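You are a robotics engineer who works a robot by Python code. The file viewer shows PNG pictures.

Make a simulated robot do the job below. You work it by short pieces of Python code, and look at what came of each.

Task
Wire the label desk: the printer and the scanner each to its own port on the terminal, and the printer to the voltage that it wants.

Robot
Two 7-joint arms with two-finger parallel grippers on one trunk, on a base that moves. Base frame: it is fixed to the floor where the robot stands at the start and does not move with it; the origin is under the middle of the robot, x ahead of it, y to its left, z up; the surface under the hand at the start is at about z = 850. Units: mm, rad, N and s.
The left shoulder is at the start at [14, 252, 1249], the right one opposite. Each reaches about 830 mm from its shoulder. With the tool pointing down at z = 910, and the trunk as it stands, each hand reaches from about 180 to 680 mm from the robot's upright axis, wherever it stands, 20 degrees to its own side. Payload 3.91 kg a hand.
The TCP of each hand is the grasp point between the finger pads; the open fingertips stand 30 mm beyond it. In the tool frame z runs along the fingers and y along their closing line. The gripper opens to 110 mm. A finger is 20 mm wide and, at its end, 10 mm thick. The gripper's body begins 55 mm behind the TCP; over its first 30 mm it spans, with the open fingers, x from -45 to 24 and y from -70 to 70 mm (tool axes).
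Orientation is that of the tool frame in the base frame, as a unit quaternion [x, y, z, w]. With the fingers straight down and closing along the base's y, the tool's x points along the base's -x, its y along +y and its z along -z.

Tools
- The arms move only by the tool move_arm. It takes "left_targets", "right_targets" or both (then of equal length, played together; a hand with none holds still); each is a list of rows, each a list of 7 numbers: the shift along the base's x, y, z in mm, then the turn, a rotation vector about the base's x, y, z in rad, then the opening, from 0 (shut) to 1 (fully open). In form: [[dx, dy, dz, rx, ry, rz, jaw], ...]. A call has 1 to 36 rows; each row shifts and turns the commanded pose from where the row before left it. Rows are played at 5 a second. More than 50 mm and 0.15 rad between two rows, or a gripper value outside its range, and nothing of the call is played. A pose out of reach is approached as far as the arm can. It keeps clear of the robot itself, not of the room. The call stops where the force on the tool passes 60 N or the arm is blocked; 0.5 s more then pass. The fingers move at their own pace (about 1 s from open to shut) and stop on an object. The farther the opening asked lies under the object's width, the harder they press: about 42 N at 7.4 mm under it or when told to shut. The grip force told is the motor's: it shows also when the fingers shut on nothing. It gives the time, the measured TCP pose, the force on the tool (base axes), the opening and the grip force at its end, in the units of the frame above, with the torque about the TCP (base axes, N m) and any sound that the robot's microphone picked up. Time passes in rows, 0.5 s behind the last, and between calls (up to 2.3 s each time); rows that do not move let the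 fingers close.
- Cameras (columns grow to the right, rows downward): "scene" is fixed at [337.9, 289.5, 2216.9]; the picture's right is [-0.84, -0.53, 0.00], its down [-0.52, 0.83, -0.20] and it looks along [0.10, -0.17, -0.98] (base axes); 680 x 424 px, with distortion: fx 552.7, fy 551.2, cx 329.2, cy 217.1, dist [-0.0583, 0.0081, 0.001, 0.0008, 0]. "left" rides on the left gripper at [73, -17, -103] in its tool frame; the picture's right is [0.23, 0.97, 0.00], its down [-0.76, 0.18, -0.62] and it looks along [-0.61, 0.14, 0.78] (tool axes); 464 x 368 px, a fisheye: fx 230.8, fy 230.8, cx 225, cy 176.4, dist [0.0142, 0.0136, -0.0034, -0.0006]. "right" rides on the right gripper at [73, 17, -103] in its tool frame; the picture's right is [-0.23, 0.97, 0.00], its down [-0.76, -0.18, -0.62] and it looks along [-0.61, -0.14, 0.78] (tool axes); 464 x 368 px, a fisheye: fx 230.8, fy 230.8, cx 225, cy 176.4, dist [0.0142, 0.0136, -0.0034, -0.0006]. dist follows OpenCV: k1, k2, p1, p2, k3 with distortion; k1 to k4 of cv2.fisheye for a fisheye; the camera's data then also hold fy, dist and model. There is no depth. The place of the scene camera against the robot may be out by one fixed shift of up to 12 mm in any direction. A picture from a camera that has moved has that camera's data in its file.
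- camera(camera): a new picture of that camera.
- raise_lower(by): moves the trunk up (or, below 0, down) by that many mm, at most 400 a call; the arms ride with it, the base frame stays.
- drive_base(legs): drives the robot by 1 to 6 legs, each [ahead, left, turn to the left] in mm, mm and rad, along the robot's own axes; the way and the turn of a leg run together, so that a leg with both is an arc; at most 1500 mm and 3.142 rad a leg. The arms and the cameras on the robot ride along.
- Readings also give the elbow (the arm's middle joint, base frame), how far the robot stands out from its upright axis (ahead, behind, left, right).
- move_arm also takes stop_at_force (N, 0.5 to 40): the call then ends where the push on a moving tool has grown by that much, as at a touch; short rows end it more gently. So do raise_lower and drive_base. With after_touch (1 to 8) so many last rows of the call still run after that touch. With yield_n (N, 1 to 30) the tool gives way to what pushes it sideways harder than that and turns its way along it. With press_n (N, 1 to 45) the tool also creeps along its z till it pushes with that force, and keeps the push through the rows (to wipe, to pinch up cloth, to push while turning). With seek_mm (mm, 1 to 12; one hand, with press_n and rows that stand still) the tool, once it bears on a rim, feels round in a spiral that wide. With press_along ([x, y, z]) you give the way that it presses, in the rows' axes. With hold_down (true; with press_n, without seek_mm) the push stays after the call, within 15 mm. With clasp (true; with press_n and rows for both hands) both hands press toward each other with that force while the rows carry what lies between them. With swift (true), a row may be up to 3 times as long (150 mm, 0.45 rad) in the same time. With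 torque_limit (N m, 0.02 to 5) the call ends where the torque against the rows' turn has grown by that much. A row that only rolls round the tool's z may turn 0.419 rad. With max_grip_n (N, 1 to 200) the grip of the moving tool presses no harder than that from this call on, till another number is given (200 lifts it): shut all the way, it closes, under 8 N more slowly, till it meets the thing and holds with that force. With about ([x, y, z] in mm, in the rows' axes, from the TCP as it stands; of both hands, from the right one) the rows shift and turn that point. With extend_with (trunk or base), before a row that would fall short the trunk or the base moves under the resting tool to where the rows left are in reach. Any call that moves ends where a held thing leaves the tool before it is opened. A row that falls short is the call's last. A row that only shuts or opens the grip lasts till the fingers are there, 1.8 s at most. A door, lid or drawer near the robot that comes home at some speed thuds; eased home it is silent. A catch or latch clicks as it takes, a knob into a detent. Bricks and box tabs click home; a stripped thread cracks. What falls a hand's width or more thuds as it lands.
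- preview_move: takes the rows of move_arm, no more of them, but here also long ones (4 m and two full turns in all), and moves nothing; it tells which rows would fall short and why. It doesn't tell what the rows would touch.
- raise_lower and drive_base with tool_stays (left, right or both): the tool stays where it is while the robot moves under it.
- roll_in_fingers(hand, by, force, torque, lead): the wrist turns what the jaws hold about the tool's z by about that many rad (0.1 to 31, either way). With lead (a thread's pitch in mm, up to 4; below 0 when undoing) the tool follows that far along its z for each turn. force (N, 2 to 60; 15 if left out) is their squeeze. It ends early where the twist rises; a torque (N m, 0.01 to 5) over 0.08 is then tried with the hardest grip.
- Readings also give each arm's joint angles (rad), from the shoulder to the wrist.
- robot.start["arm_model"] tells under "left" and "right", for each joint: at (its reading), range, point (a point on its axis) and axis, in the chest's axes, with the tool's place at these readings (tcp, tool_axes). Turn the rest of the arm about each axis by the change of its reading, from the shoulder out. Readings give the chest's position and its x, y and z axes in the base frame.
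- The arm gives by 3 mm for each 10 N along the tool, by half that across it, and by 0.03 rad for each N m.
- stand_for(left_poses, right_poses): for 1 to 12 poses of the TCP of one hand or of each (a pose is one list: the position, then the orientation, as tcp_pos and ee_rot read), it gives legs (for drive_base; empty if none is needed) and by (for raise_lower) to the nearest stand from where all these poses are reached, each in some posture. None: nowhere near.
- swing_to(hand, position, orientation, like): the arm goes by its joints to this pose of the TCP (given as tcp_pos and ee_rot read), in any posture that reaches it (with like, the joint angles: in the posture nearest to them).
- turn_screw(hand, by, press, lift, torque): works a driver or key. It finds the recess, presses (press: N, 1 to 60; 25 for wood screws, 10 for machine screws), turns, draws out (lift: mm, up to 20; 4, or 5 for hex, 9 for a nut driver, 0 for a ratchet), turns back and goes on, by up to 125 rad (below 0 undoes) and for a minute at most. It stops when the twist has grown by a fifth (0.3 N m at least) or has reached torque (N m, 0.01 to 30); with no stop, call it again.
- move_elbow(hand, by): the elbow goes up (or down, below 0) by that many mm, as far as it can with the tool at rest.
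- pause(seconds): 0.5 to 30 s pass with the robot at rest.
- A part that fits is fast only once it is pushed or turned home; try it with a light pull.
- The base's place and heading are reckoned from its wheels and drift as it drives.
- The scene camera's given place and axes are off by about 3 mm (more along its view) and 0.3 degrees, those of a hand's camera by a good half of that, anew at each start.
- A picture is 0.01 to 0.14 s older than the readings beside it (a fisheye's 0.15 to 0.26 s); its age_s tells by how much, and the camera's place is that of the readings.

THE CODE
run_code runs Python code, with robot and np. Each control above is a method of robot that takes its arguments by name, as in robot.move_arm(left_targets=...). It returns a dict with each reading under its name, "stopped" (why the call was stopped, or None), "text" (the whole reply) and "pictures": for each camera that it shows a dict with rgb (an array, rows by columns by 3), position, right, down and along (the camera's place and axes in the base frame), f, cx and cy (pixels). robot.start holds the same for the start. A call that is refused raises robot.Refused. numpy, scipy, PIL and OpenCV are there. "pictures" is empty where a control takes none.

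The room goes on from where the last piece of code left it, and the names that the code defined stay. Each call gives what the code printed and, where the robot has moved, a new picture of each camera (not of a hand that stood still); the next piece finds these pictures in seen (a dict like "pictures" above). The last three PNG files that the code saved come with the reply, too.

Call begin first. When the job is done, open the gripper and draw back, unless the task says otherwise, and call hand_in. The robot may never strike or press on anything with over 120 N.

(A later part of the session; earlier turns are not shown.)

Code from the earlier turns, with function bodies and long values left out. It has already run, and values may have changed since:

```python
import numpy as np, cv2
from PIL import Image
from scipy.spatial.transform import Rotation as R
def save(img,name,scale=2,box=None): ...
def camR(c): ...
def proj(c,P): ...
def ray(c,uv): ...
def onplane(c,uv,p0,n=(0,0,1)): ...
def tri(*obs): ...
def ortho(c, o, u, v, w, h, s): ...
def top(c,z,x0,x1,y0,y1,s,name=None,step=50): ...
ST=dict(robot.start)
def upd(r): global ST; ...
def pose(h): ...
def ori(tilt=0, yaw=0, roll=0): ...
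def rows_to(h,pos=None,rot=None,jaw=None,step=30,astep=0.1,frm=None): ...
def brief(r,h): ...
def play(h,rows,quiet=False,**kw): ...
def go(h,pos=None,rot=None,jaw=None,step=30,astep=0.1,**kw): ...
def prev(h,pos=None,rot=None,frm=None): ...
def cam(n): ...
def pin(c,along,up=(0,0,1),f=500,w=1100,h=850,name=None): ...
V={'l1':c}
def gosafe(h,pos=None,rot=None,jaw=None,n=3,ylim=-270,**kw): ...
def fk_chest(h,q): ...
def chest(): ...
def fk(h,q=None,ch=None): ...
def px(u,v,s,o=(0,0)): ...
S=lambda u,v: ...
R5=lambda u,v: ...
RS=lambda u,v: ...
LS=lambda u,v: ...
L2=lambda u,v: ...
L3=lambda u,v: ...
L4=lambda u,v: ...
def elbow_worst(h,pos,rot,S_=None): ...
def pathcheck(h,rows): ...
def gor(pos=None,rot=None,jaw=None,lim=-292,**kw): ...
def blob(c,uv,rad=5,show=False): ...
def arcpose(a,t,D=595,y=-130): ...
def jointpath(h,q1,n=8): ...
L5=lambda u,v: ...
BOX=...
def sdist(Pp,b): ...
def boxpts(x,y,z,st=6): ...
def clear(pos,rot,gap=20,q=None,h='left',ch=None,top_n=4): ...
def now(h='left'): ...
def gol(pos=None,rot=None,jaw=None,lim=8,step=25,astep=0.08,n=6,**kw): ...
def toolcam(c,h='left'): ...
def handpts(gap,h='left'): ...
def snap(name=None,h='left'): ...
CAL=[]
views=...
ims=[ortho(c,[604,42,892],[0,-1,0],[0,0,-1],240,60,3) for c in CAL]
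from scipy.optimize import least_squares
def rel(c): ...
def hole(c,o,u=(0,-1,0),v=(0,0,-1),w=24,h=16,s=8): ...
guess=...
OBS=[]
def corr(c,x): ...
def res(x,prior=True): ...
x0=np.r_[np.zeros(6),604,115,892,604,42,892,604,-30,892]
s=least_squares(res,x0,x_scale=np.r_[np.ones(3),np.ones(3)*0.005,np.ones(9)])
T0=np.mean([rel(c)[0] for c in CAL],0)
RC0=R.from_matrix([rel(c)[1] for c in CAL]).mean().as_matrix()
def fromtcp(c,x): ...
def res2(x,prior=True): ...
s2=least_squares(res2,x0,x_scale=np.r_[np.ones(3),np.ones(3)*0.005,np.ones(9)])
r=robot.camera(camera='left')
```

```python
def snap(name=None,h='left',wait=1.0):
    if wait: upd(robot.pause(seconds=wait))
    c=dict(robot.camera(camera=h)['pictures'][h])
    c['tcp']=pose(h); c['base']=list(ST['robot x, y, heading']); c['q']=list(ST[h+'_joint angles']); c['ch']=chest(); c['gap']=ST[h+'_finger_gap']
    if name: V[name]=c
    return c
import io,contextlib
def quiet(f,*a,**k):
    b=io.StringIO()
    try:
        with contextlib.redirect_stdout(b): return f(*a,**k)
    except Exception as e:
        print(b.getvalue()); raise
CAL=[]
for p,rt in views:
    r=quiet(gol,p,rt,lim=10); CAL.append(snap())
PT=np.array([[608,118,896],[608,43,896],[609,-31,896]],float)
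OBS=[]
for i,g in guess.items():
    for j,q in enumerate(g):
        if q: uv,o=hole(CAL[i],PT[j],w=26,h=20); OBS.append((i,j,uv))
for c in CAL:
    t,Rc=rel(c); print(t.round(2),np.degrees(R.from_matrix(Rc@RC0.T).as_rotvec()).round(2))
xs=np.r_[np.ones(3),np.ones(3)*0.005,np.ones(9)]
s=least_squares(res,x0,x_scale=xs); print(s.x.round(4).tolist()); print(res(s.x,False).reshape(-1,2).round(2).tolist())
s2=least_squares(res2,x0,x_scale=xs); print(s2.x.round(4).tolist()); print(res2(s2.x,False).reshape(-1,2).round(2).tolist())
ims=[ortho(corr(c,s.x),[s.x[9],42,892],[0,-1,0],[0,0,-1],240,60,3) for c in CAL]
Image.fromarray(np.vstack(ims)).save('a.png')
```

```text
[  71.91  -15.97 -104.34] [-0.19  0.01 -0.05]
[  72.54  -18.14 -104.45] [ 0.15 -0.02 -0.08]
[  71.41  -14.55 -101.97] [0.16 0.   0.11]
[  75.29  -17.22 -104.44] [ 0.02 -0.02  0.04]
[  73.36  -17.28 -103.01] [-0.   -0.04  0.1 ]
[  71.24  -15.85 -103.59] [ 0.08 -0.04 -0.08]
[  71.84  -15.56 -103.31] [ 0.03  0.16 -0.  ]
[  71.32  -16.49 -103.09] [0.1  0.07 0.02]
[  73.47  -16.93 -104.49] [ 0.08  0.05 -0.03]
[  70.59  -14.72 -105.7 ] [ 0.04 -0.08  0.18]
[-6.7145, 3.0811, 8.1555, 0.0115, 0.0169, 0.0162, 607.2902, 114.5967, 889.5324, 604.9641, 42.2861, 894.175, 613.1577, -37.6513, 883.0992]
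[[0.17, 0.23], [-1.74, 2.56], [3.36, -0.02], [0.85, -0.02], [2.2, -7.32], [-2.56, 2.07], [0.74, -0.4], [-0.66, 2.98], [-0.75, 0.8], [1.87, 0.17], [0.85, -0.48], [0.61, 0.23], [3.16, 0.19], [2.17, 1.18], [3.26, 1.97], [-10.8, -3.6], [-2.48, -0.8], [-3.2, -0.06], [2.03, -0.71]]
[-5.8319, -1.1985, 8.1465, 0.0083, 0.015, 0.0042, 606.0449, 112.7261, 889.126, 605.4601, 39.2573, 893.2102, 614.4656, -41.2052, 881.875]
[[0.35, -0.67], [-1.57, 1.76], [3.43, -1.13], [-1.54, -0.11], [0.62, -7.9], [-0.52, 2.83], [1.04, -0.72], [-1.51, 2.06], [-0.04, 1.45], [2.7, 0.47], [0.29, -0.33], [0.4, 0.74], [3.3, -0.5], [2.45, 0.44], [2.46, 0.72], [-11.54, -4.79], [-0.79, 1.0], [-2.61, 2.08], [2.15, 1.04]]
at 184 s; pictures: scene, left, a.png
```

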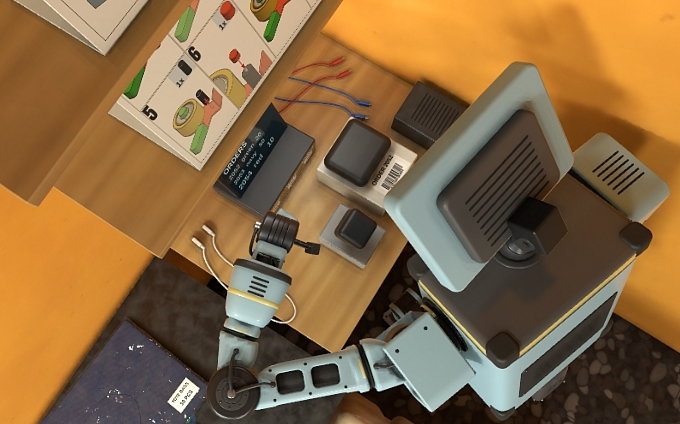

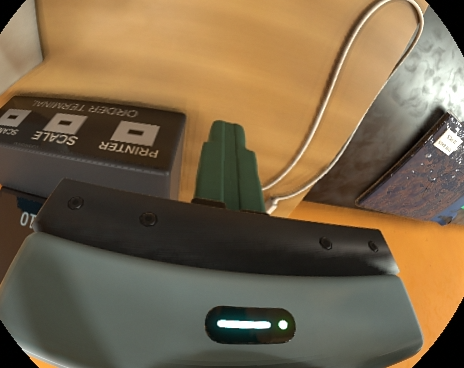

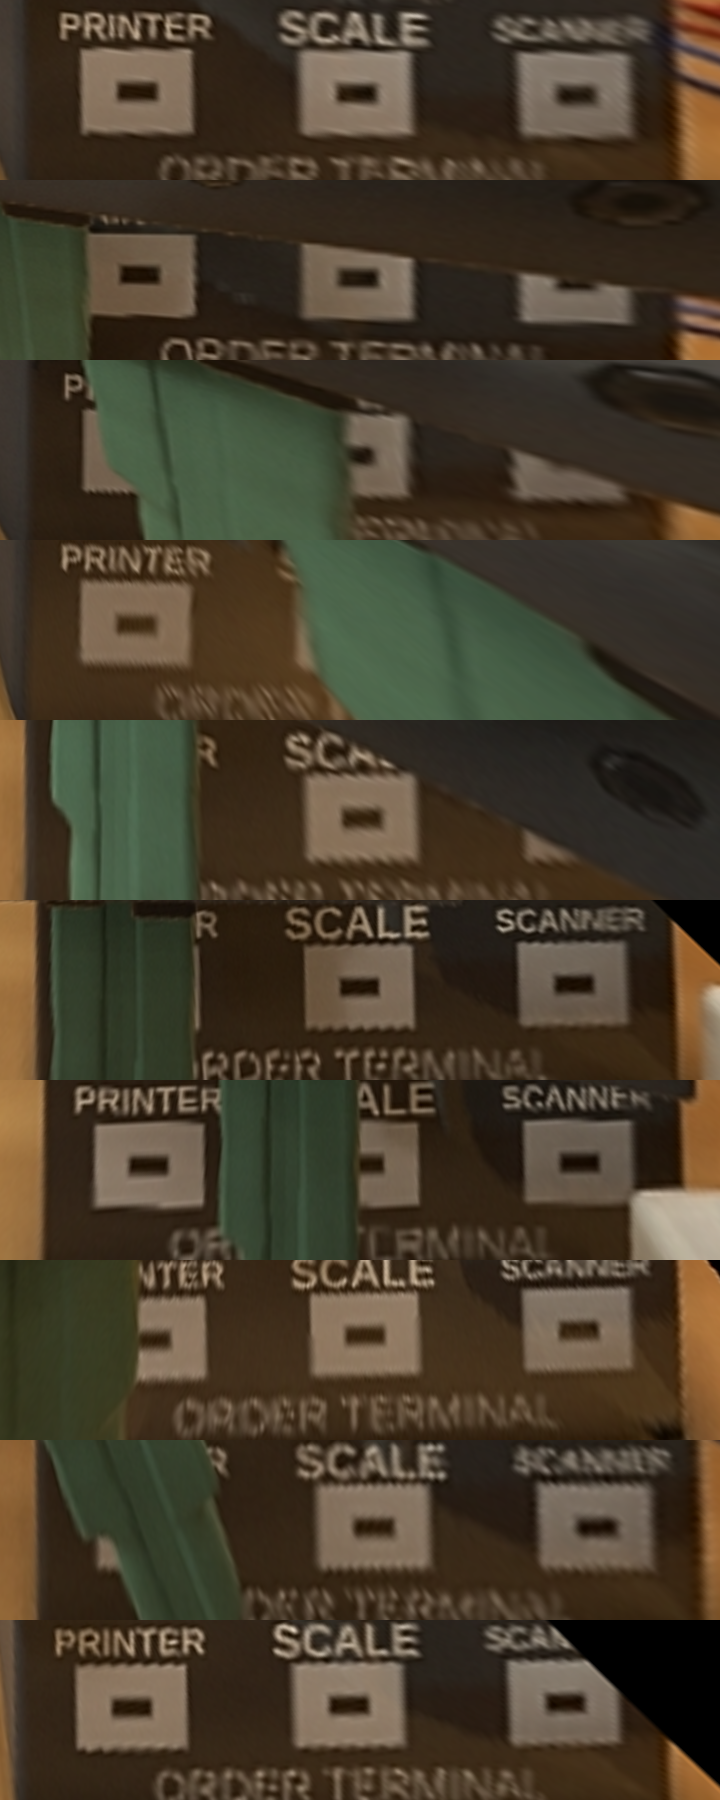

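```python
g2={0:[(137,92),(357,93),(577,94)],1:[(139,274),(358,277),None],3:[(137,623),None,None],4:[None,(362,818),None],5:[None,(359,986),(574,984)],6:[(148,1164),None,(579,1162)],7:[None,(365,1335),(579,1329)],8:[None,(374,1527),(597,1527)],9:[(131,1707),(349,1704),(565,1703)]}
sx=s.x.copy(); OBS=[]
for i,g in g2.items():
    for j,q in enumerate(g):
        if q:
            uv,o=hole(corr(CAL[i],sx),[sx[9],42-(q[0]/3-120),892-((q[1]-180*i)/3-30)],w=22,h=14); OBS.append((i,j,uv))
s=least_squares(res,x0,x_scale=xs); print(s.x.round(4).tolist()); print(res(s.x,False).reshape(-1,2).round(2).tolist(),res(s.x,False).std())
s2=least_squares(res2,x0,x_scale=xs); print(s2.x.round(4).tolist()); print(res2(s2.x,False).reshape(-1,2).round(2).tolist(),res2(s2.x,False).std())
for c in CAL:
    pts,t,Rt=fk('left',c['q'],c['ch']); print((t-c['tcp'][0]).round(1),(np.array(c['position'])-Rt@T0-t).round(1))
```

```text
[-1.9087, 1.965, -0.2463, -0.0003, -0.0094, -0.0012, 608.245, 117.5637, 897.79, 609.2809, 41.8175, 897.5473, 611.0873, -33.5626, 897.3398]
[[1.21, 0.38], [0.61, -0.03], [0.66, 0.07], [1.18, 0.71], [0.76, 0.23], [-0.83, -0.09], [0.09, 0.18], [-0.44, -0.18], [-0.3, 0.2], [-0.25, -0.46], [-0.24, -0.43], [0.54, 0.19], [0.3, 0.47], [0.22, 0.62], [0.36, 0.77], [-1.26, -0.48], [-1.44, -1.06], [-1.08, -0.87]] 0.6515815787726355
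[-3.206, -1.3477, 0.9885, 0.002, -0.0025, -0.0073, 607.0375, 114.8011, 896.1976, 610.1544, 38.4255, 895.1079, 612.028, -37.3879, 895.197]
[[1.02, -0.47], [1.15, -0.51], [0.83, -0.45], [-1.36, 0.53], [-0.34, -0.08], [0.13, -0.75], [-0.37, -0.05], [-0.04, 0.34], [0.21, 0.27], [-0.51, -0.49], [-0.63, 0.15], [0.49, -0.73], [0.83, -0.71], [0.22, -0.13], [0.24, -0.05], [-0.14, 1.19], [-0.64, 1.21], [-0.8, 1.1]] 0.6473340529303737
[-0.7  1.  -0. ] [ 0.9 -1.3 -0.1]
[-1.8  0.1  0.2] [ 0.4 -1.8 -0.1]
[1.  0.8 0.1] [ 1.1 -1.8 -1.8]
[-1.4  2.6 -0. ] [-0.3 -0.  -0.5]
[-0.4  0.5 -0.1] [-1.1 -1.1 -1.2]
[0.2 0.6 0.8] [ 1.2 -0.6 -1.4]
[ 0.2 -0.2 -0.3] [ 0.6 -0.1 -0.6]
[-0.1  0.5 -0.8] [ 1.3 -0.4 -0.4]
[-0.2  0.2 -0.3] [-0.7 -1.2  0.8]
[-0.  -0.   1.3] [1.5 1.2 0.2]
at 184 s; pictures: none, as the robot has not moved
```

```python
XC=np.array([-1.0,1.0,0,0,-0.005,-0.001])
def cc(c): return corr(c,XC)
r=gol([640,260,960],ori(5,0),jaw=0.6)
r=gol([735,275,915],ori(0,0),jaw=0.8)
c=snap('w1')
top(cc(c),866,690,770,220,320,10,'a.png',10);
r=gol([720,275,915],ori(10,-60),jaw=0.8)
c=snap('w2')
top(cc(c),866,690,770,220,320,10,'b.png',10);
```

```text
left pos [640.0, 260.5, 961.9] rot [0.0, 0.999, -0.002, 0.043] F [-0.4, -0.2, 0.6] gap 66.5 grip 0.1 elbow [416.9, 489.9, 1159.5] stopped None
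  clear [(53, 'body', 'screen'), (64, 'fing', 'term'), (72, 'fing', 'screen')]
left pos [734.6, 275.8, 913.7] rot [0.001, 1.0, -0.001, 0.0] F [-0.1, -0.2, 0.4] gap 88.3 grip 0.2 elbow [469.3, 427.1, 1144.0] stopped None
  clear [(35, 'fing', 'desk'), (36, 'fore', 'wallF'), (43, 'wrist', 'wallF')]
left pos [721.0, 273.6, 914.7] rot [0.499, 0.862, -0.041, 0.074] F [0.5, 0.2, 0.5] gap 88.3 grip 0.0 elbow [442.7, 459.7, 1138.6] stopped None
  clear [(34, 'fing', 'desk'), (50, 'body', 'wallF'), (63, 'fing', 'wallF')]
at 193 s; pictures: scene, left, a.png, b.png
```

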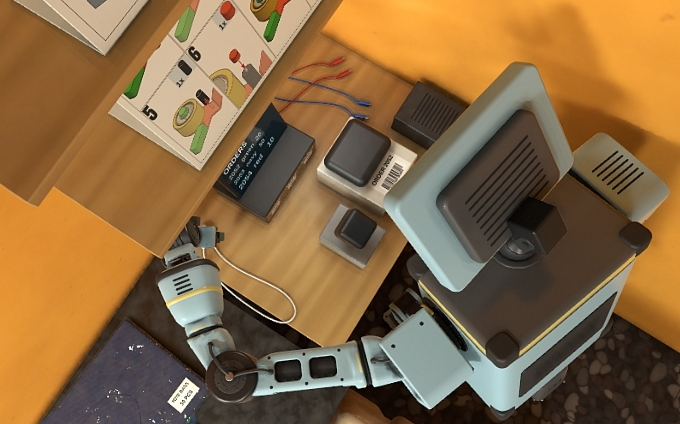

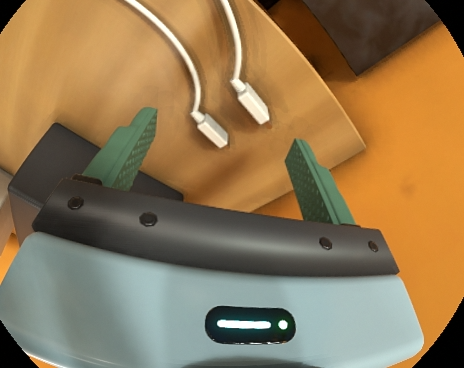

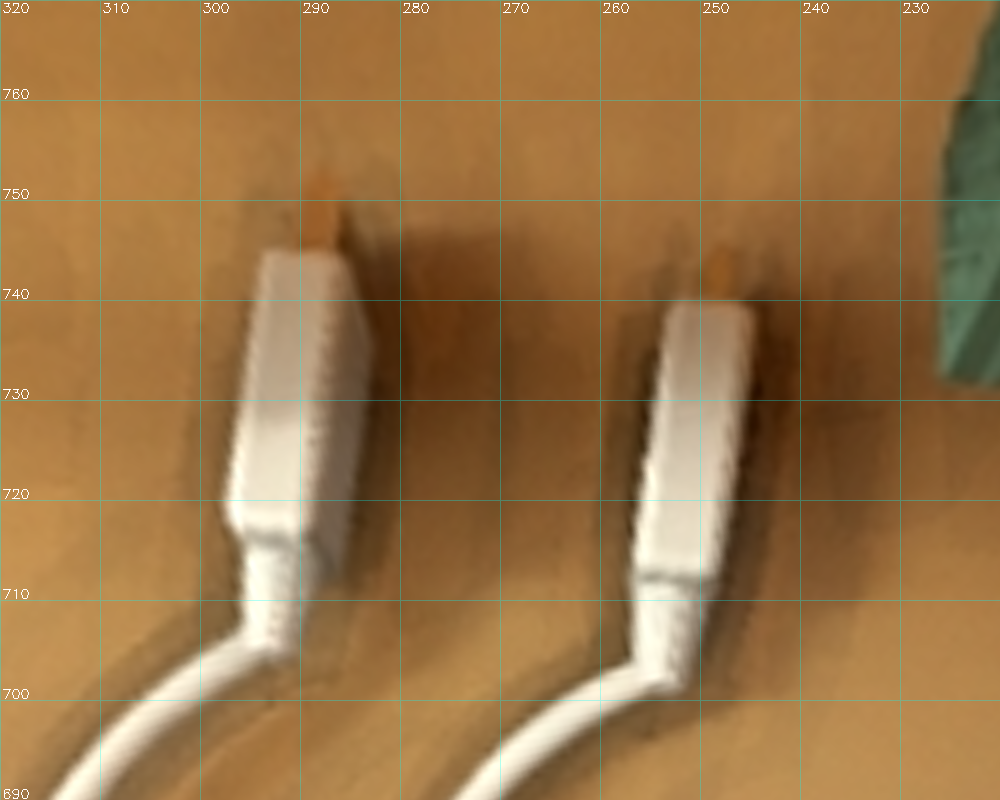

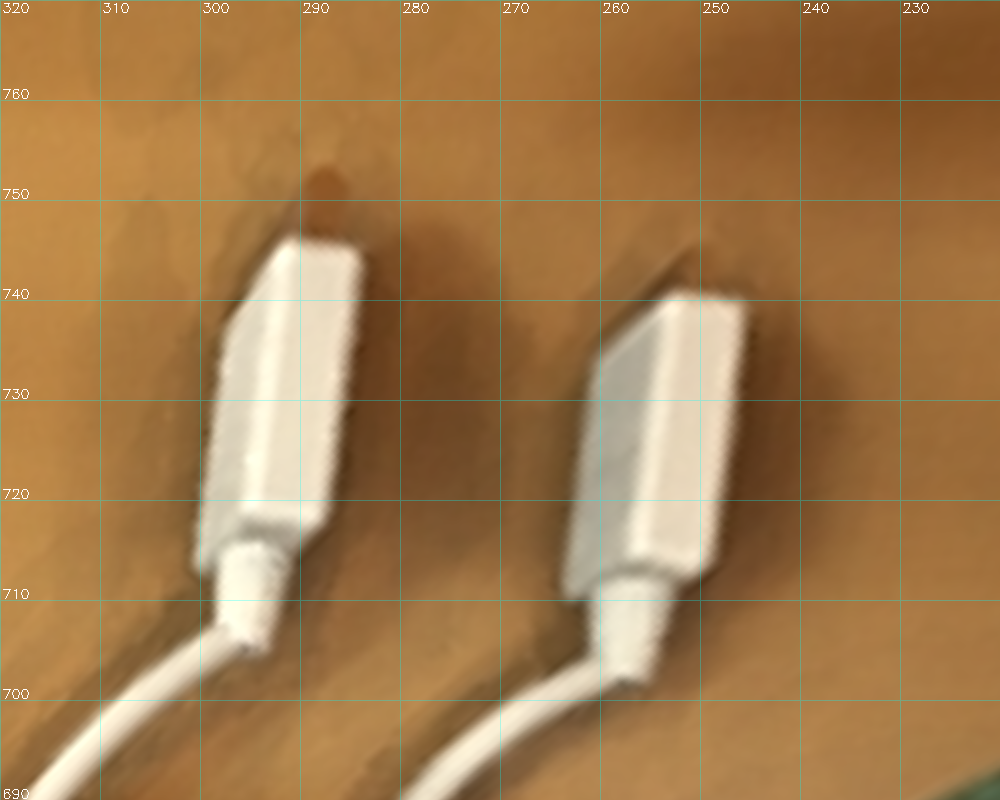

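```python
def fine(pos,rot,jaw=None,tol=1.0,n=2,**kw):
    for i in range(n):
        upd(robot.pause(seconds=0.5))
        p,rt=pose('left'); d=np.array(pos)-p
        if np.abs(d).max()<tol and np.linalg.norm((rot*rt.inv()).as_rotvec())<0.006: break
        play('left',rows_to('left',pos,rot,jaw,8,0.05),quiet=True,**kw)
    brief(ST,'left')
r=gol([729,271.5,910],ori(0,-7.5),jaw=0.0)
fine([729,271.5,905],ori(0,-7.5))
r=play('left',[[0,0,-(pose('left')[0][2]-890.5)/4,0,0,0,0]]*4,stop_at_force=4)
c=snap('w3'); save(c['rgb'],'a.png',5,(150,60,330,200))
r=play('left',[[0.26,2,0,0,0,0,0]]*9,stop_at_force=4)
c=snap('w4'); save(c['rgb'],'b.png',5,(150,60,330,200))
```

```text
left pos [728.9, 271.4, 910.6] rot [0.066, 0.998, -0.002, 0.001] F [-0.1, 0.1, 0.1] gap 0.1 grip 24.2 elbow [464.9, 426.4, 1142.6] stopped None
  clear [(32, 'fing', 'desk'), (41, 'fore', 'wallF'), (49, 'wrist', 'wallF')]
left pos [729.5, 271.5, 904.8] rot [0.067, 0.998, -0.002, 0.001] F [0.8, -0.3, -0.8] gap 0.1 grip 23.8 elbow [467.5, 429.4, 1141.9] stopped None
left pos [729.7, 271.8, 889.9] rot [0.067, 0.998, -0.002, 0.001] F [-0.5, -0.4, 0.2] gap 0.1 grip 23.8 elbow [469.3, 428.2, 1135.1] stopped None
    ["left joints allow a turn about the tool's z of: [3.491, -2.443]", 'stops so far: 1']
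left pos [732.2, 291.6, 888.8] rot [0.067, 0.998, -0.002, 0.001] F [-0.7, -0.2, 0.9] gap 0.1 grip 24.0 elbow [466.4, 432.5, 1134.3] stopped None
    ["left joints allow a turn about the tool's z of: [3.316, -2.443]", 'stops so far: 1']
at 203 s; pictures: scene, left, a.png, b.png
```

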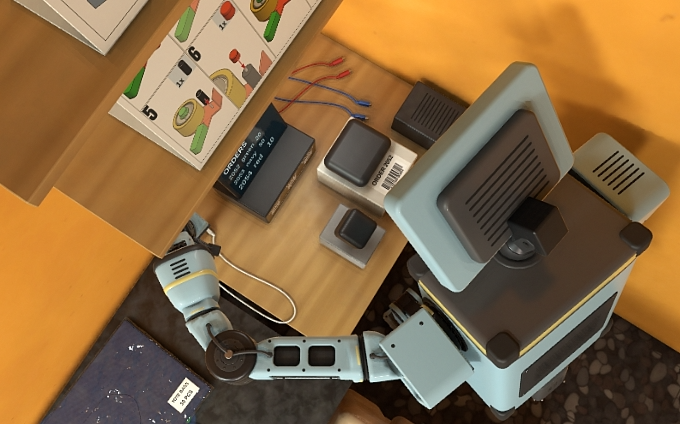

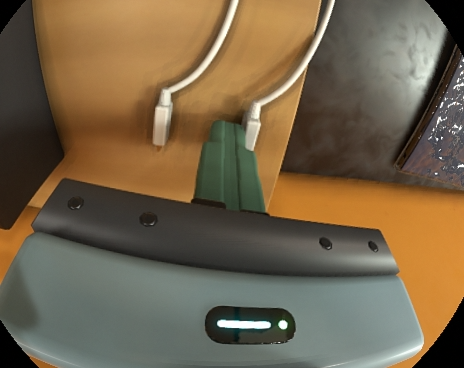

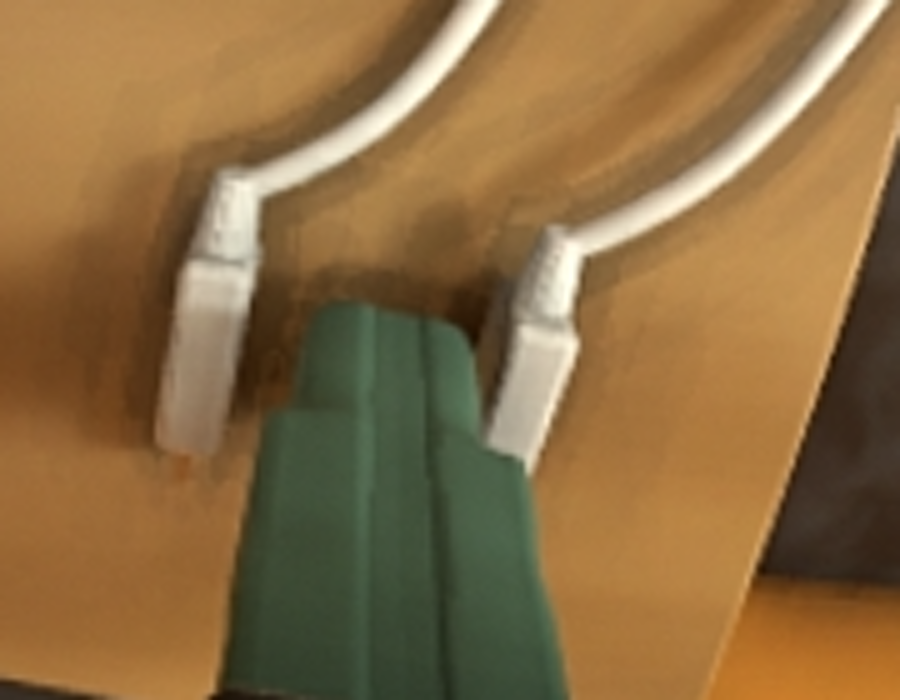

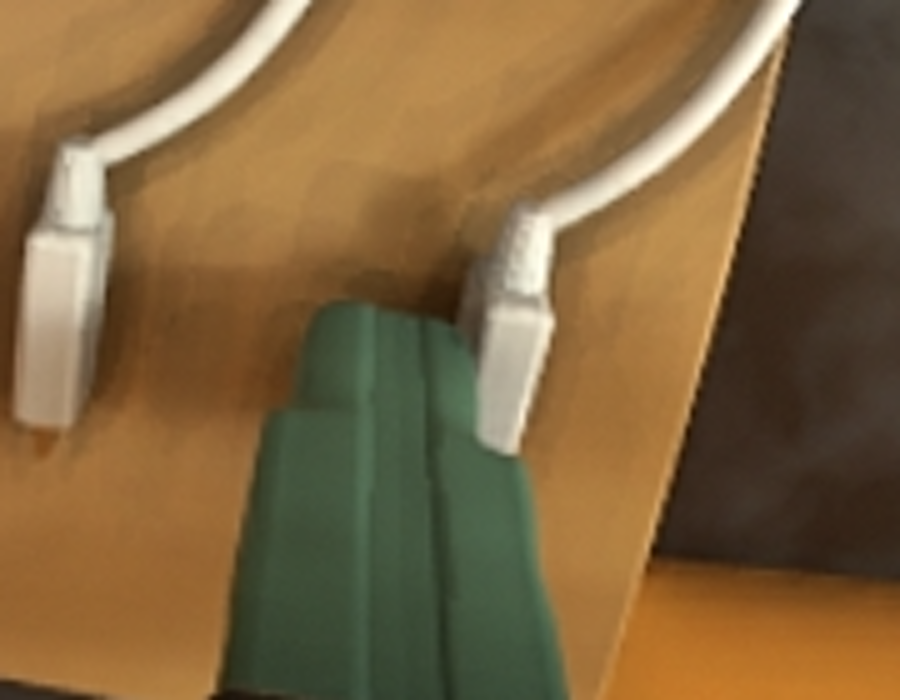

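```python
r=play('left',[[-0.4,-3,0,0,0,0,0],[0,0,10,0,0,0,0],[0,0,12,0,0,0,0]])
r=gol([730,328,912],ori(0,-7.5))
c=snap('w5'); top(cc(c),866,690,770,240,340,10,'a.png',10);
```

```text
left pos [730.9, 287.3, 912.5] rot [0.067, 0.998, -0.002, 0.001] F [-0.6, 0.5, 0.5] gap 0.1 grip 24.7 elbow [465.0, 436.2, 1144.1] stopped None
    ["left joints allow a turn about the tool's z of: [3.491, -2.443]", 'stops so far: 1']
left pos [731.2, 325.9, 912.0] rot [0.062, 0.998, 0.005, 0.002] F [0.5, -0.3, -0.1] gap 0.1 grip 23.7 elbow [450.1, 448.3, 1141.3] stopped None
  clear [(33, 'fing', 'desk'), (41, 'fore', 'wallF'), (47, 'wrist', 'wallF')]
at 206 s; pictures: scene, left, a.png
```

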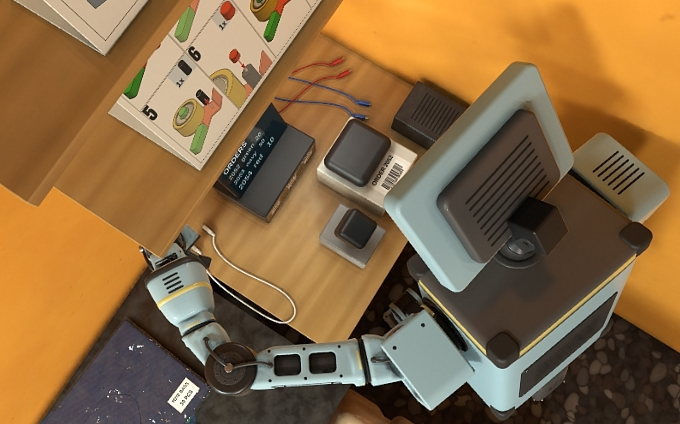

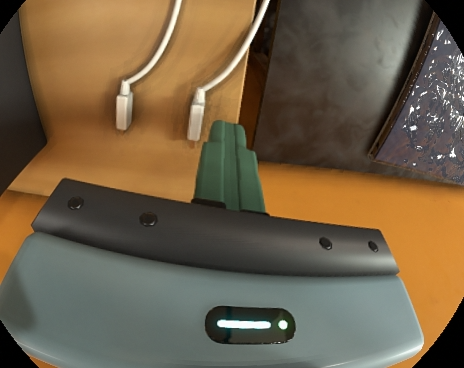

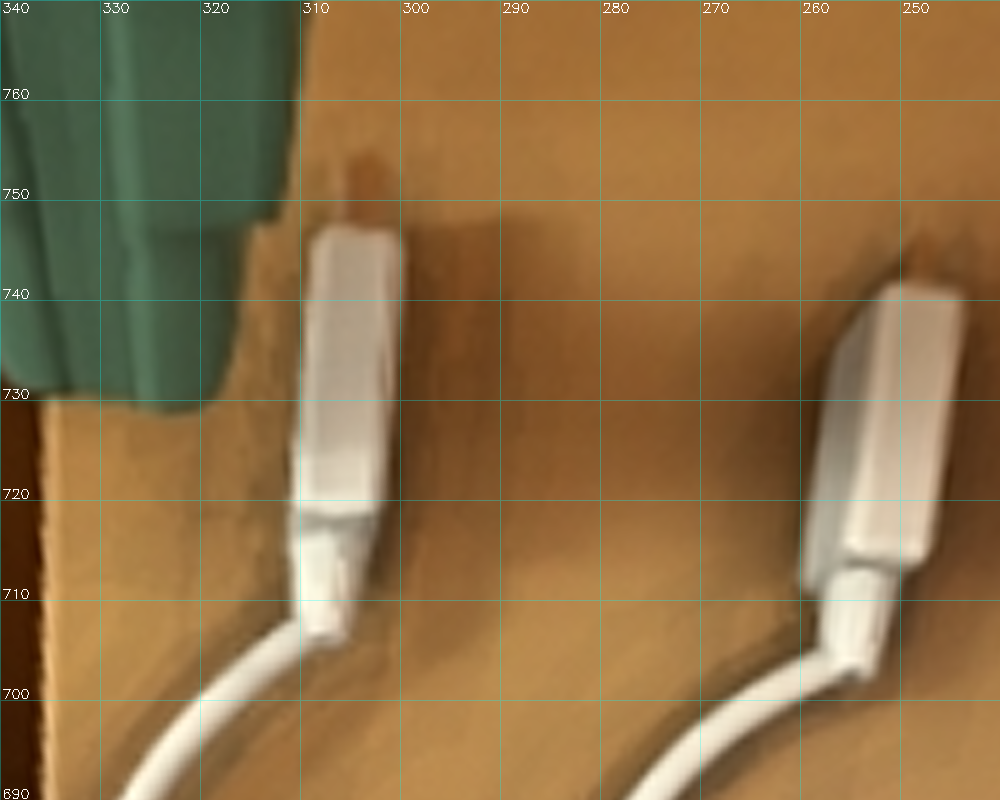

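```python
fine([731,324,903],ori(0,-5))
r=play('left',[[0,0,-(pose('left')[0][2]-891)/4,0,0,0,0]]*4,stop_at_force=4)
c=snap('w6'); save(c['rgb'],'a.png',5,(130,60,310,200))
r=play('left',[[-0.1,-1.5,0,0,0,0,0]]*3+[[-0.1,-1.5,0.8,0,0,0,0]]*5+[[-0.1,-1.5,0.3,0,0,0,0]]*3)
c=snap('w7'); save(c['rgb'],'b.png',5,(130,60,310,200))
```

```text
left pos [732.5, 323.8, 901.1] rot [0.04, 0.999, 0.001, -0.002] F [0.1, -0.2, -1.0] gap 0.1 grip 24.3 elbow [452.6, 449.0, 1141.8] stopped None
left pos [732.1, 322.7, 890.8] rot [0.041, 0.999, 0.001, -0.002] F [-0.1, -0.4, 0.5] gap 0.1 grip 24.2 elbow [455.9, 448.1, 1139.4] stopped None
    ["left joints allow a turn about the tool's z of: [3.316, -2.443]", 'stops so far: 1']
left pos [732.6, 308.0, 895.2] rot [0.04, 0.999, 0.001, -0.002] F [-0.1, 0.3, -0.5] gap 0.1 grip 24.2 elbow [458.4, 440.2, 1138.6] stopped None
    ["left joints allow a turn about the tool's z of: [3.316, -2.443]", 'stops so far: 1']
at 214 s; pictures: scene, left, a.png, b.png
```

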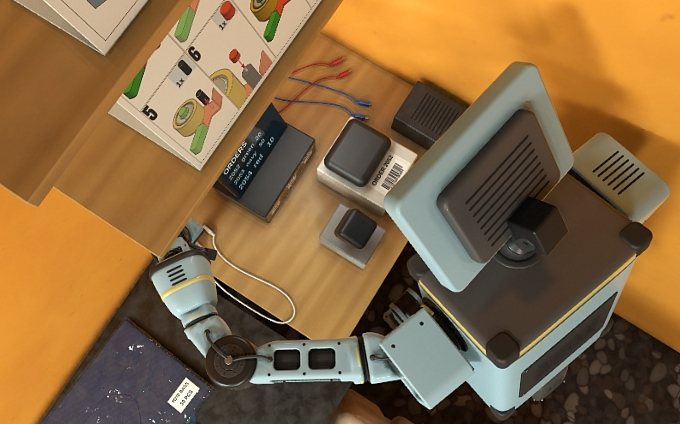

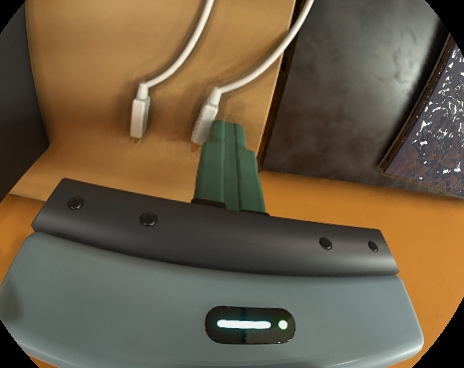

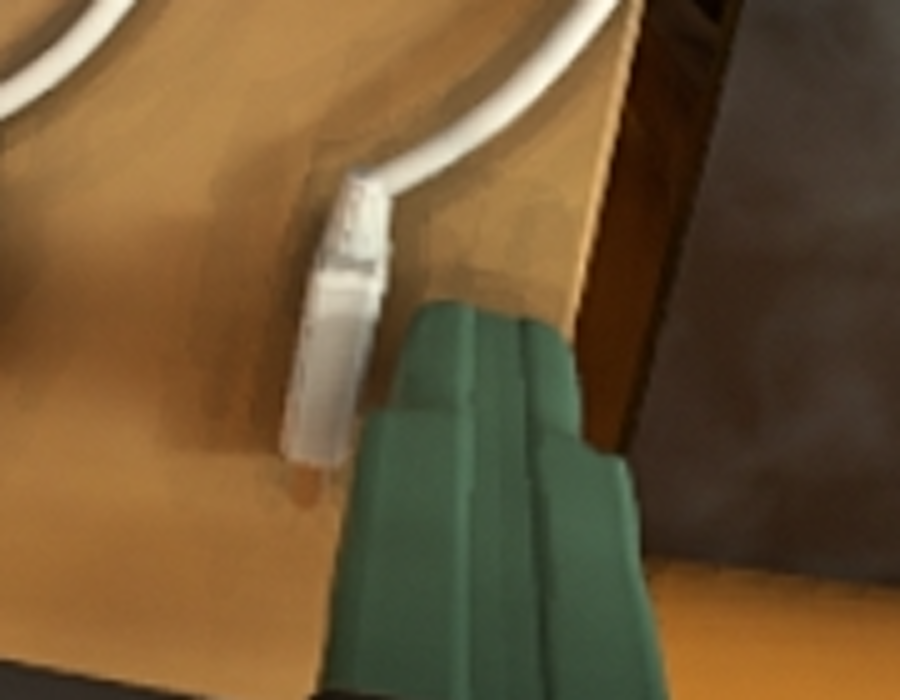

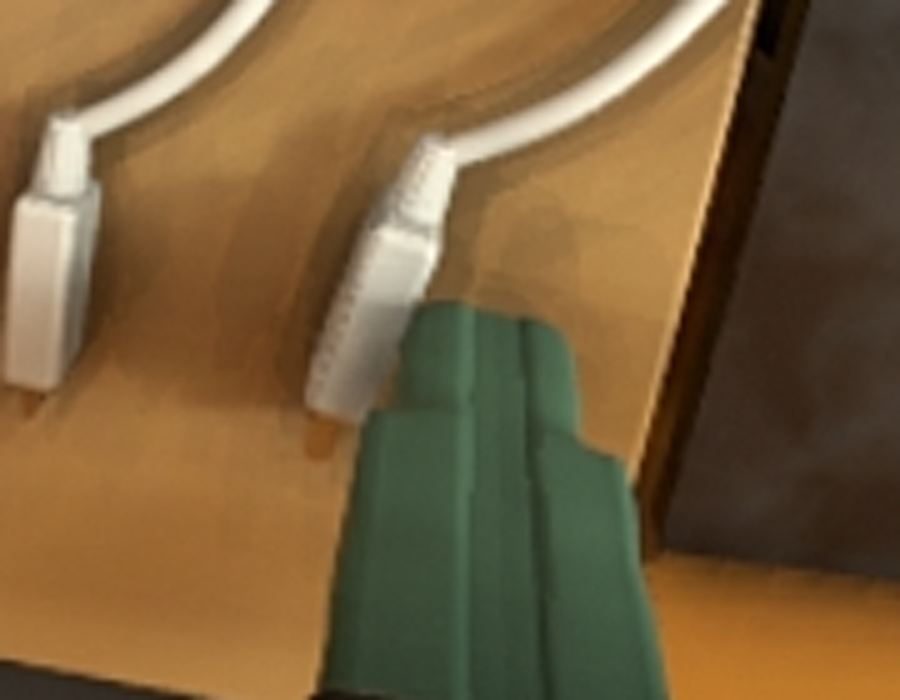

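```python
r=play('left',[[0,3,0,0,0,0,0],[0,3,10,0,0,0,0],[0,0,10,0,0,0,0.7]])
r=gol([735,295,915],ori(0,-10),jaw=0.7)
c=snap('w8'); top(cc(c),866,690,770,240,340,10,'a.png',10);
r=gol([690,295,900],ori(40,-10),jaw=0.7)
c=snap('w9'); pin(c,np.array([730,280,857])-c['position'],f=1800,w=1100,h=700,name='b.png');
```

```text
left pos [732.1, 313.1, 916.9] rot [0.041, 0.999, 0.002, -0.001] F [0.6, 0.1, -0.5] gap 77.3 grip 0.1 elbow [455.2, 447.5, 1144.8] stopped None
    ["left joints allow a turn about the tool's z of: [3.316, -2.443]", 'stops so far: 1']
left pos [735.2, 295.6, 915.8] rot [0.09, 0.996, -0.002, 0.001] F [-0.3, 0.8, 0.0] gap 77.3 grip 0.0 elbow [462.5, 437.5, 1147.5] stopped None
  clear [(36, 'fore', 'wallF'), (37, 'fing', 'desk'), (43, 'wrist', 'wallF')]
left pos [689.4, 293.5, 896.1] rot [0.081, 0.937, -0.03, 0.338] F [-0.5, 0.4, 0.0] gap 77.3 grip 0.1 elbow [367.4, 526.0, 1133.8] stopped None
  clear [(18, 'fing', 'desk'), (51, 'cam', 'desk'), (74, 'body', 'desk')]
at 220 s; pictures: scene, left, a.png, b.png
```

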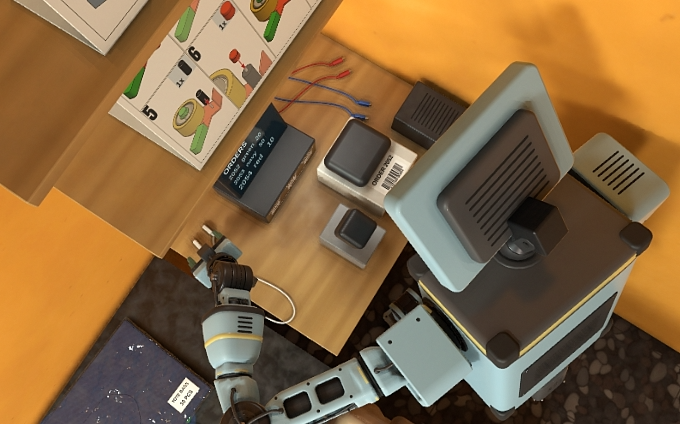

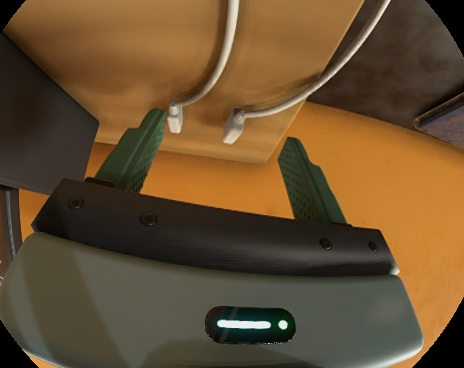

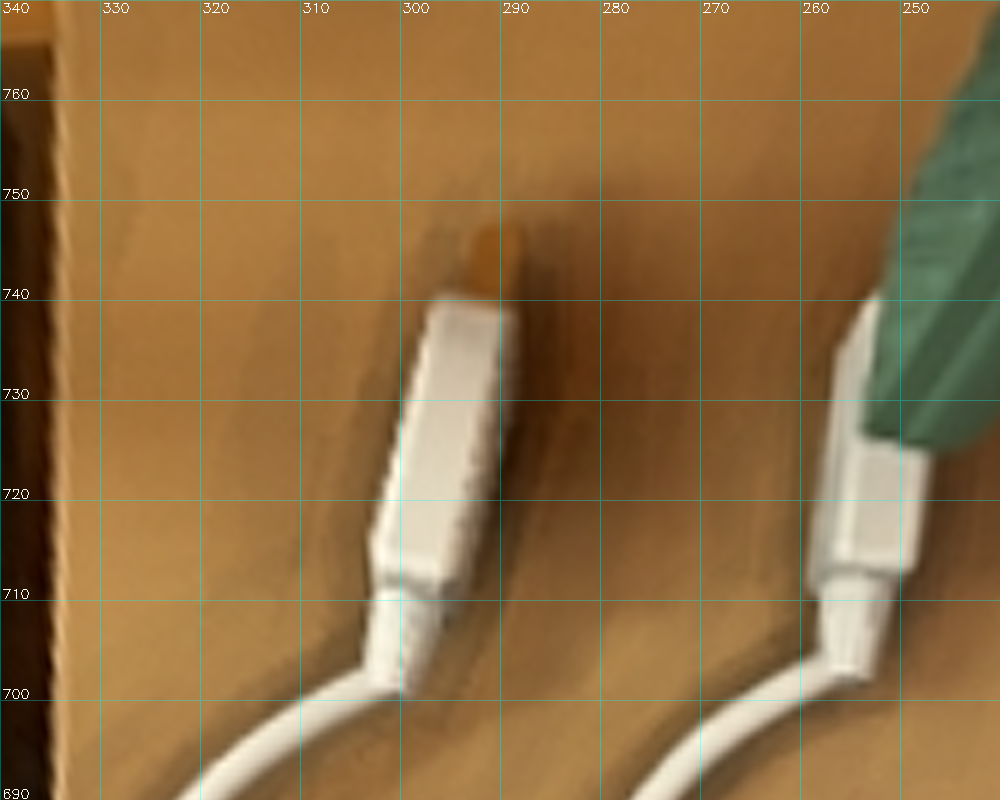

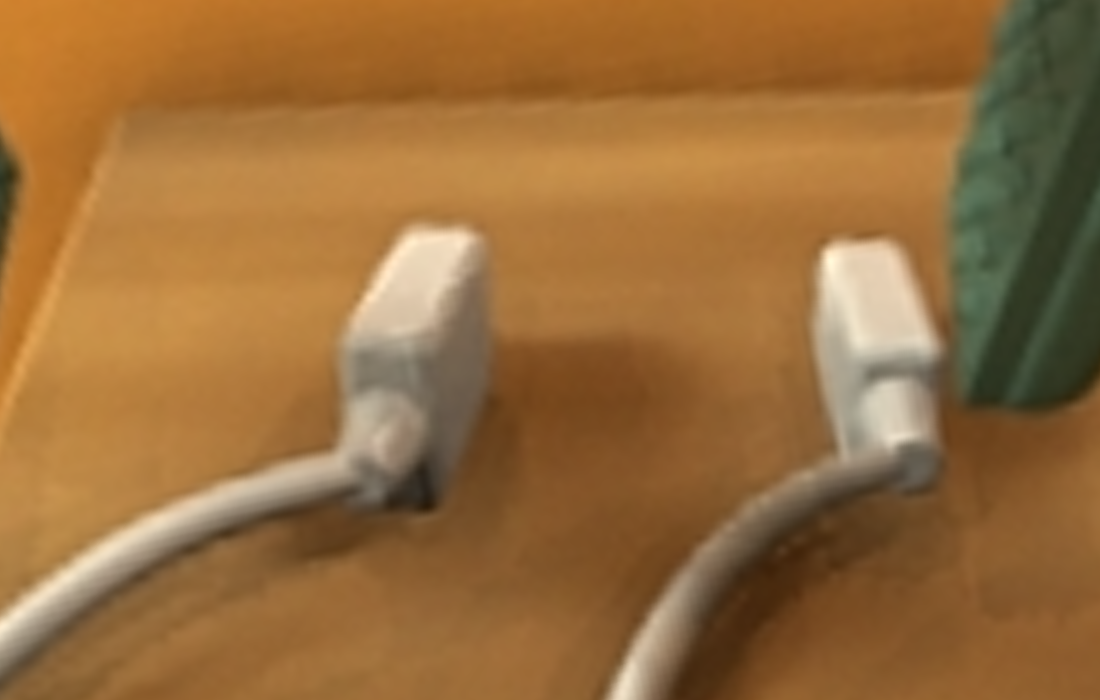

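```python
r=gol([725,295,912],ori(0,-13),jaw=0.0)
fine([725,295,903],ori(0,-13))
r=play('left',[[0,0,-1,0,0,0,0]]*12,stop_at_force=2)
r=play('left',[[0,0,-0.8,0,0,0,0]]+[[0]*7]*3)
c=snap('w10'); save(c['rgb'],'a.png',5,(130,60,310,200))
d=np.array([np.sin(np.radians(-13)),-np.cos(np.radians(-13))])
r=play('left',[[1.5*d[0],1.5*d[1],0.3,0,0,0,0]]*4+[[1.5*d[0],1.5*d[1],0,0,0,0,0]]*3+[[1.5*d[0],1.5*d[1],-0.5,0,0,0,0]]*4)
c=snap('w11'); save(c['rgb'],'b.png',5,(130,60,310,200))
```

```text
left pos [724.9, 292.9, 913.9] rot [0.111, 0.994, 0.0, 0.003] F [0.3, 0.0, 0.0] gap 0.0 grip 30.5 elbow [456.8, 445.0, 1146.6] stopped None
  clear [(35, 'fing', 'desk'), (46, 'fore', 'wallF'), (54, 'wrist', 'wallF')]
left pos [725.0, 294.2, 903.7] rot [0.111, 0.994, 0.002, 0.0] F [-0.1, 0.1, -0.1] gap 0.0 grip 30.6 elbow [458.7, 441.8, 1144.2] stopped None
left pos [724.2, 295.3, 897.1] rot [0.111, 0.994, 0.004, 0.0] F [0.5, 0.9, -0.4] gap 0.0 grip 30.1 elbow [458.1, 438.0, 1146.4] stopped stopped in row 8 (left hand): the force on the tool changed by as much as was asked; the commanded pose now lies on the row's line, as far along as the tool got
    ["left joints allow a turn about the tool's z of: [3.316, -2.618]", 'stops so far: 1', "stopped in row 8 (left hand): the force on the tool changed by as much as was asked; the commanded pose now lies on the row's line, as far along as the tool got"]
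left pos [722.6, 294.0, 897.7] rot [0.112, 0.994, 0.003, 0.001] F [1.5, -0.5, 2.9] gap 0.0 grip 30.4 elbow [458.6, 443.1, 1141.8] stopped None
    ["left joints allow a turn about the tool's z of: [3.316, -2.618]", 'stops so far: 1']
left pos [719.3, 277.7, 900.3] rot [0.112, 0.994, 0.003, 0.0] F [-3.7, -1.6, 7.3] gap 0.0 grip 30.6 elbow [460.8, 435.8, 1139.3] stopped None
    ["left joints allow a turn about the tool's z of: [3.316, -2.443]", 'stops so far: 1']
at 233 s; pictures: scene, left, a.png, b.png
```

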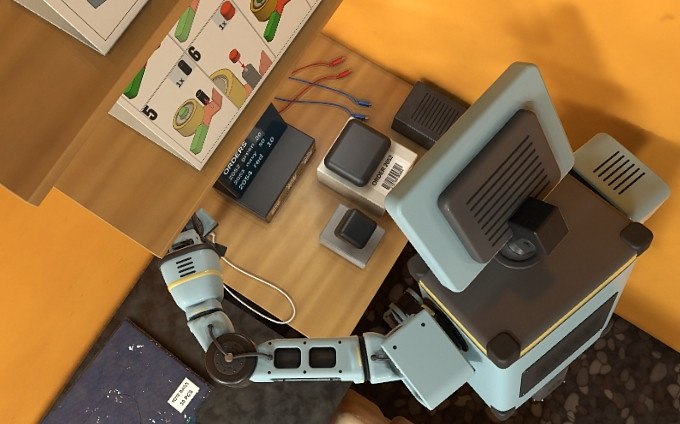

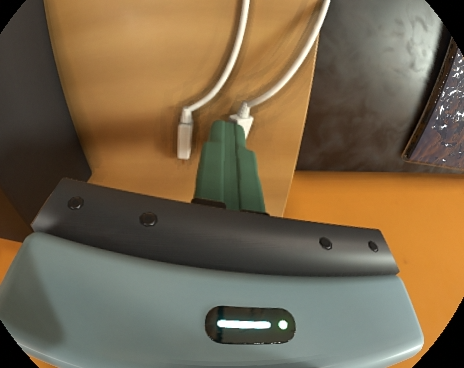

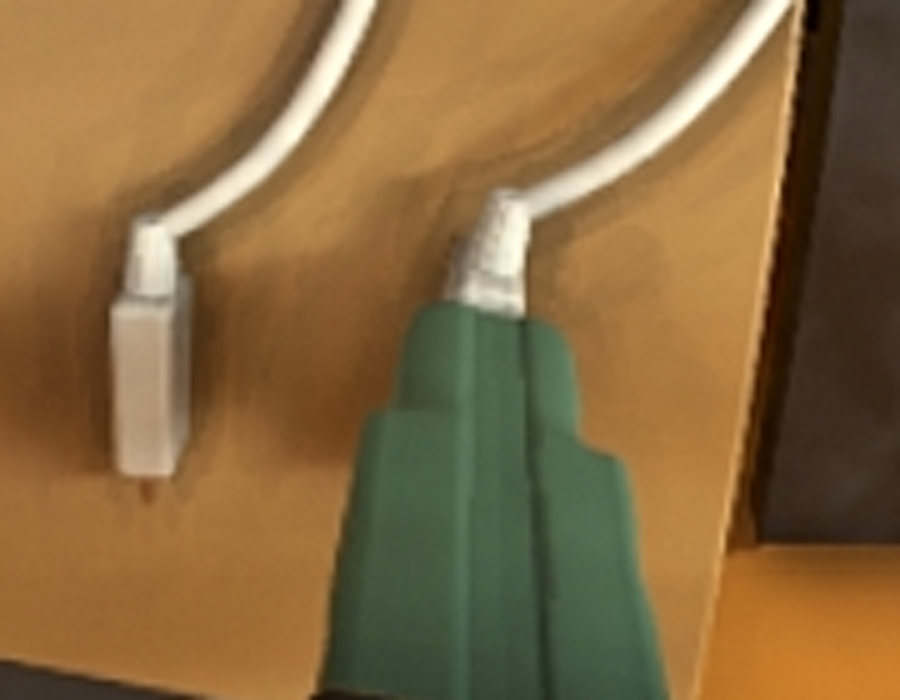

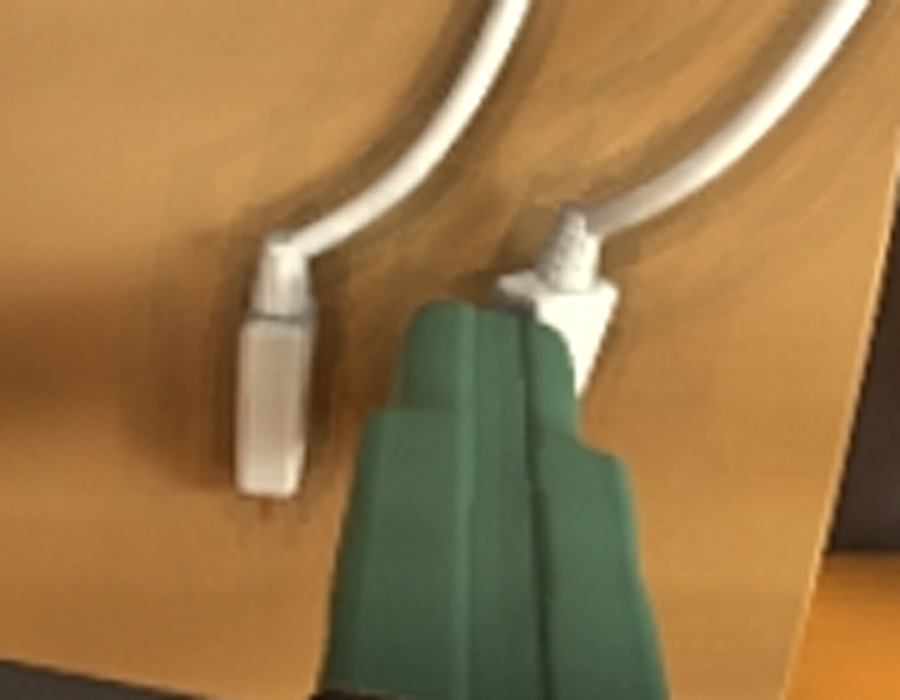

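```python
r=play('left',[[1.5*d[0],1.5*d[1],-0.4,0,0,0,0]]*3+[[1.5*d[0],1.5*d[1],-1.0,0,0,0,0]]*3)
c=snap('w12'); save(c['rgb'],'a.png',5,(130,60,310,200))
r=play('left',[[0,0,3,0,0,0,0]]*2+[[0,5,8,0,0,0,0]]*2+[[3,3,0,0,0,0,0.5]]*3)
c=snap('w13'); top(cc(c),857,690,770,240,340,10,'b.png',10);
```

```text
left pos [718.8, 270.6, 893.4] rot [0.112, 0.994, 0.004, 0.001] F [0.3, -0.4, 0.0] gap 0.0 grip 30.2 elbow [463.8, 433.7, 1136.2] stopped None
    ["left joints allow a turn about the tool's z of: [3.316, -2.443]", 'stops so far: 1']
left pos [727.6, 290.3, 914.3] rot [0.112, 0.994, 0.002, 0.001] F [0.3, 0.3, -0.1] gap 54.7 grip 0.0 elbow [462.9, 438.8, 1141.4] stopped None
    ["left joints allow a turn about the tool's z of: [3.316, -2.618]", 'stops so far: 1']
at 238 s; pictures: scene, left, a.png, b.png
```

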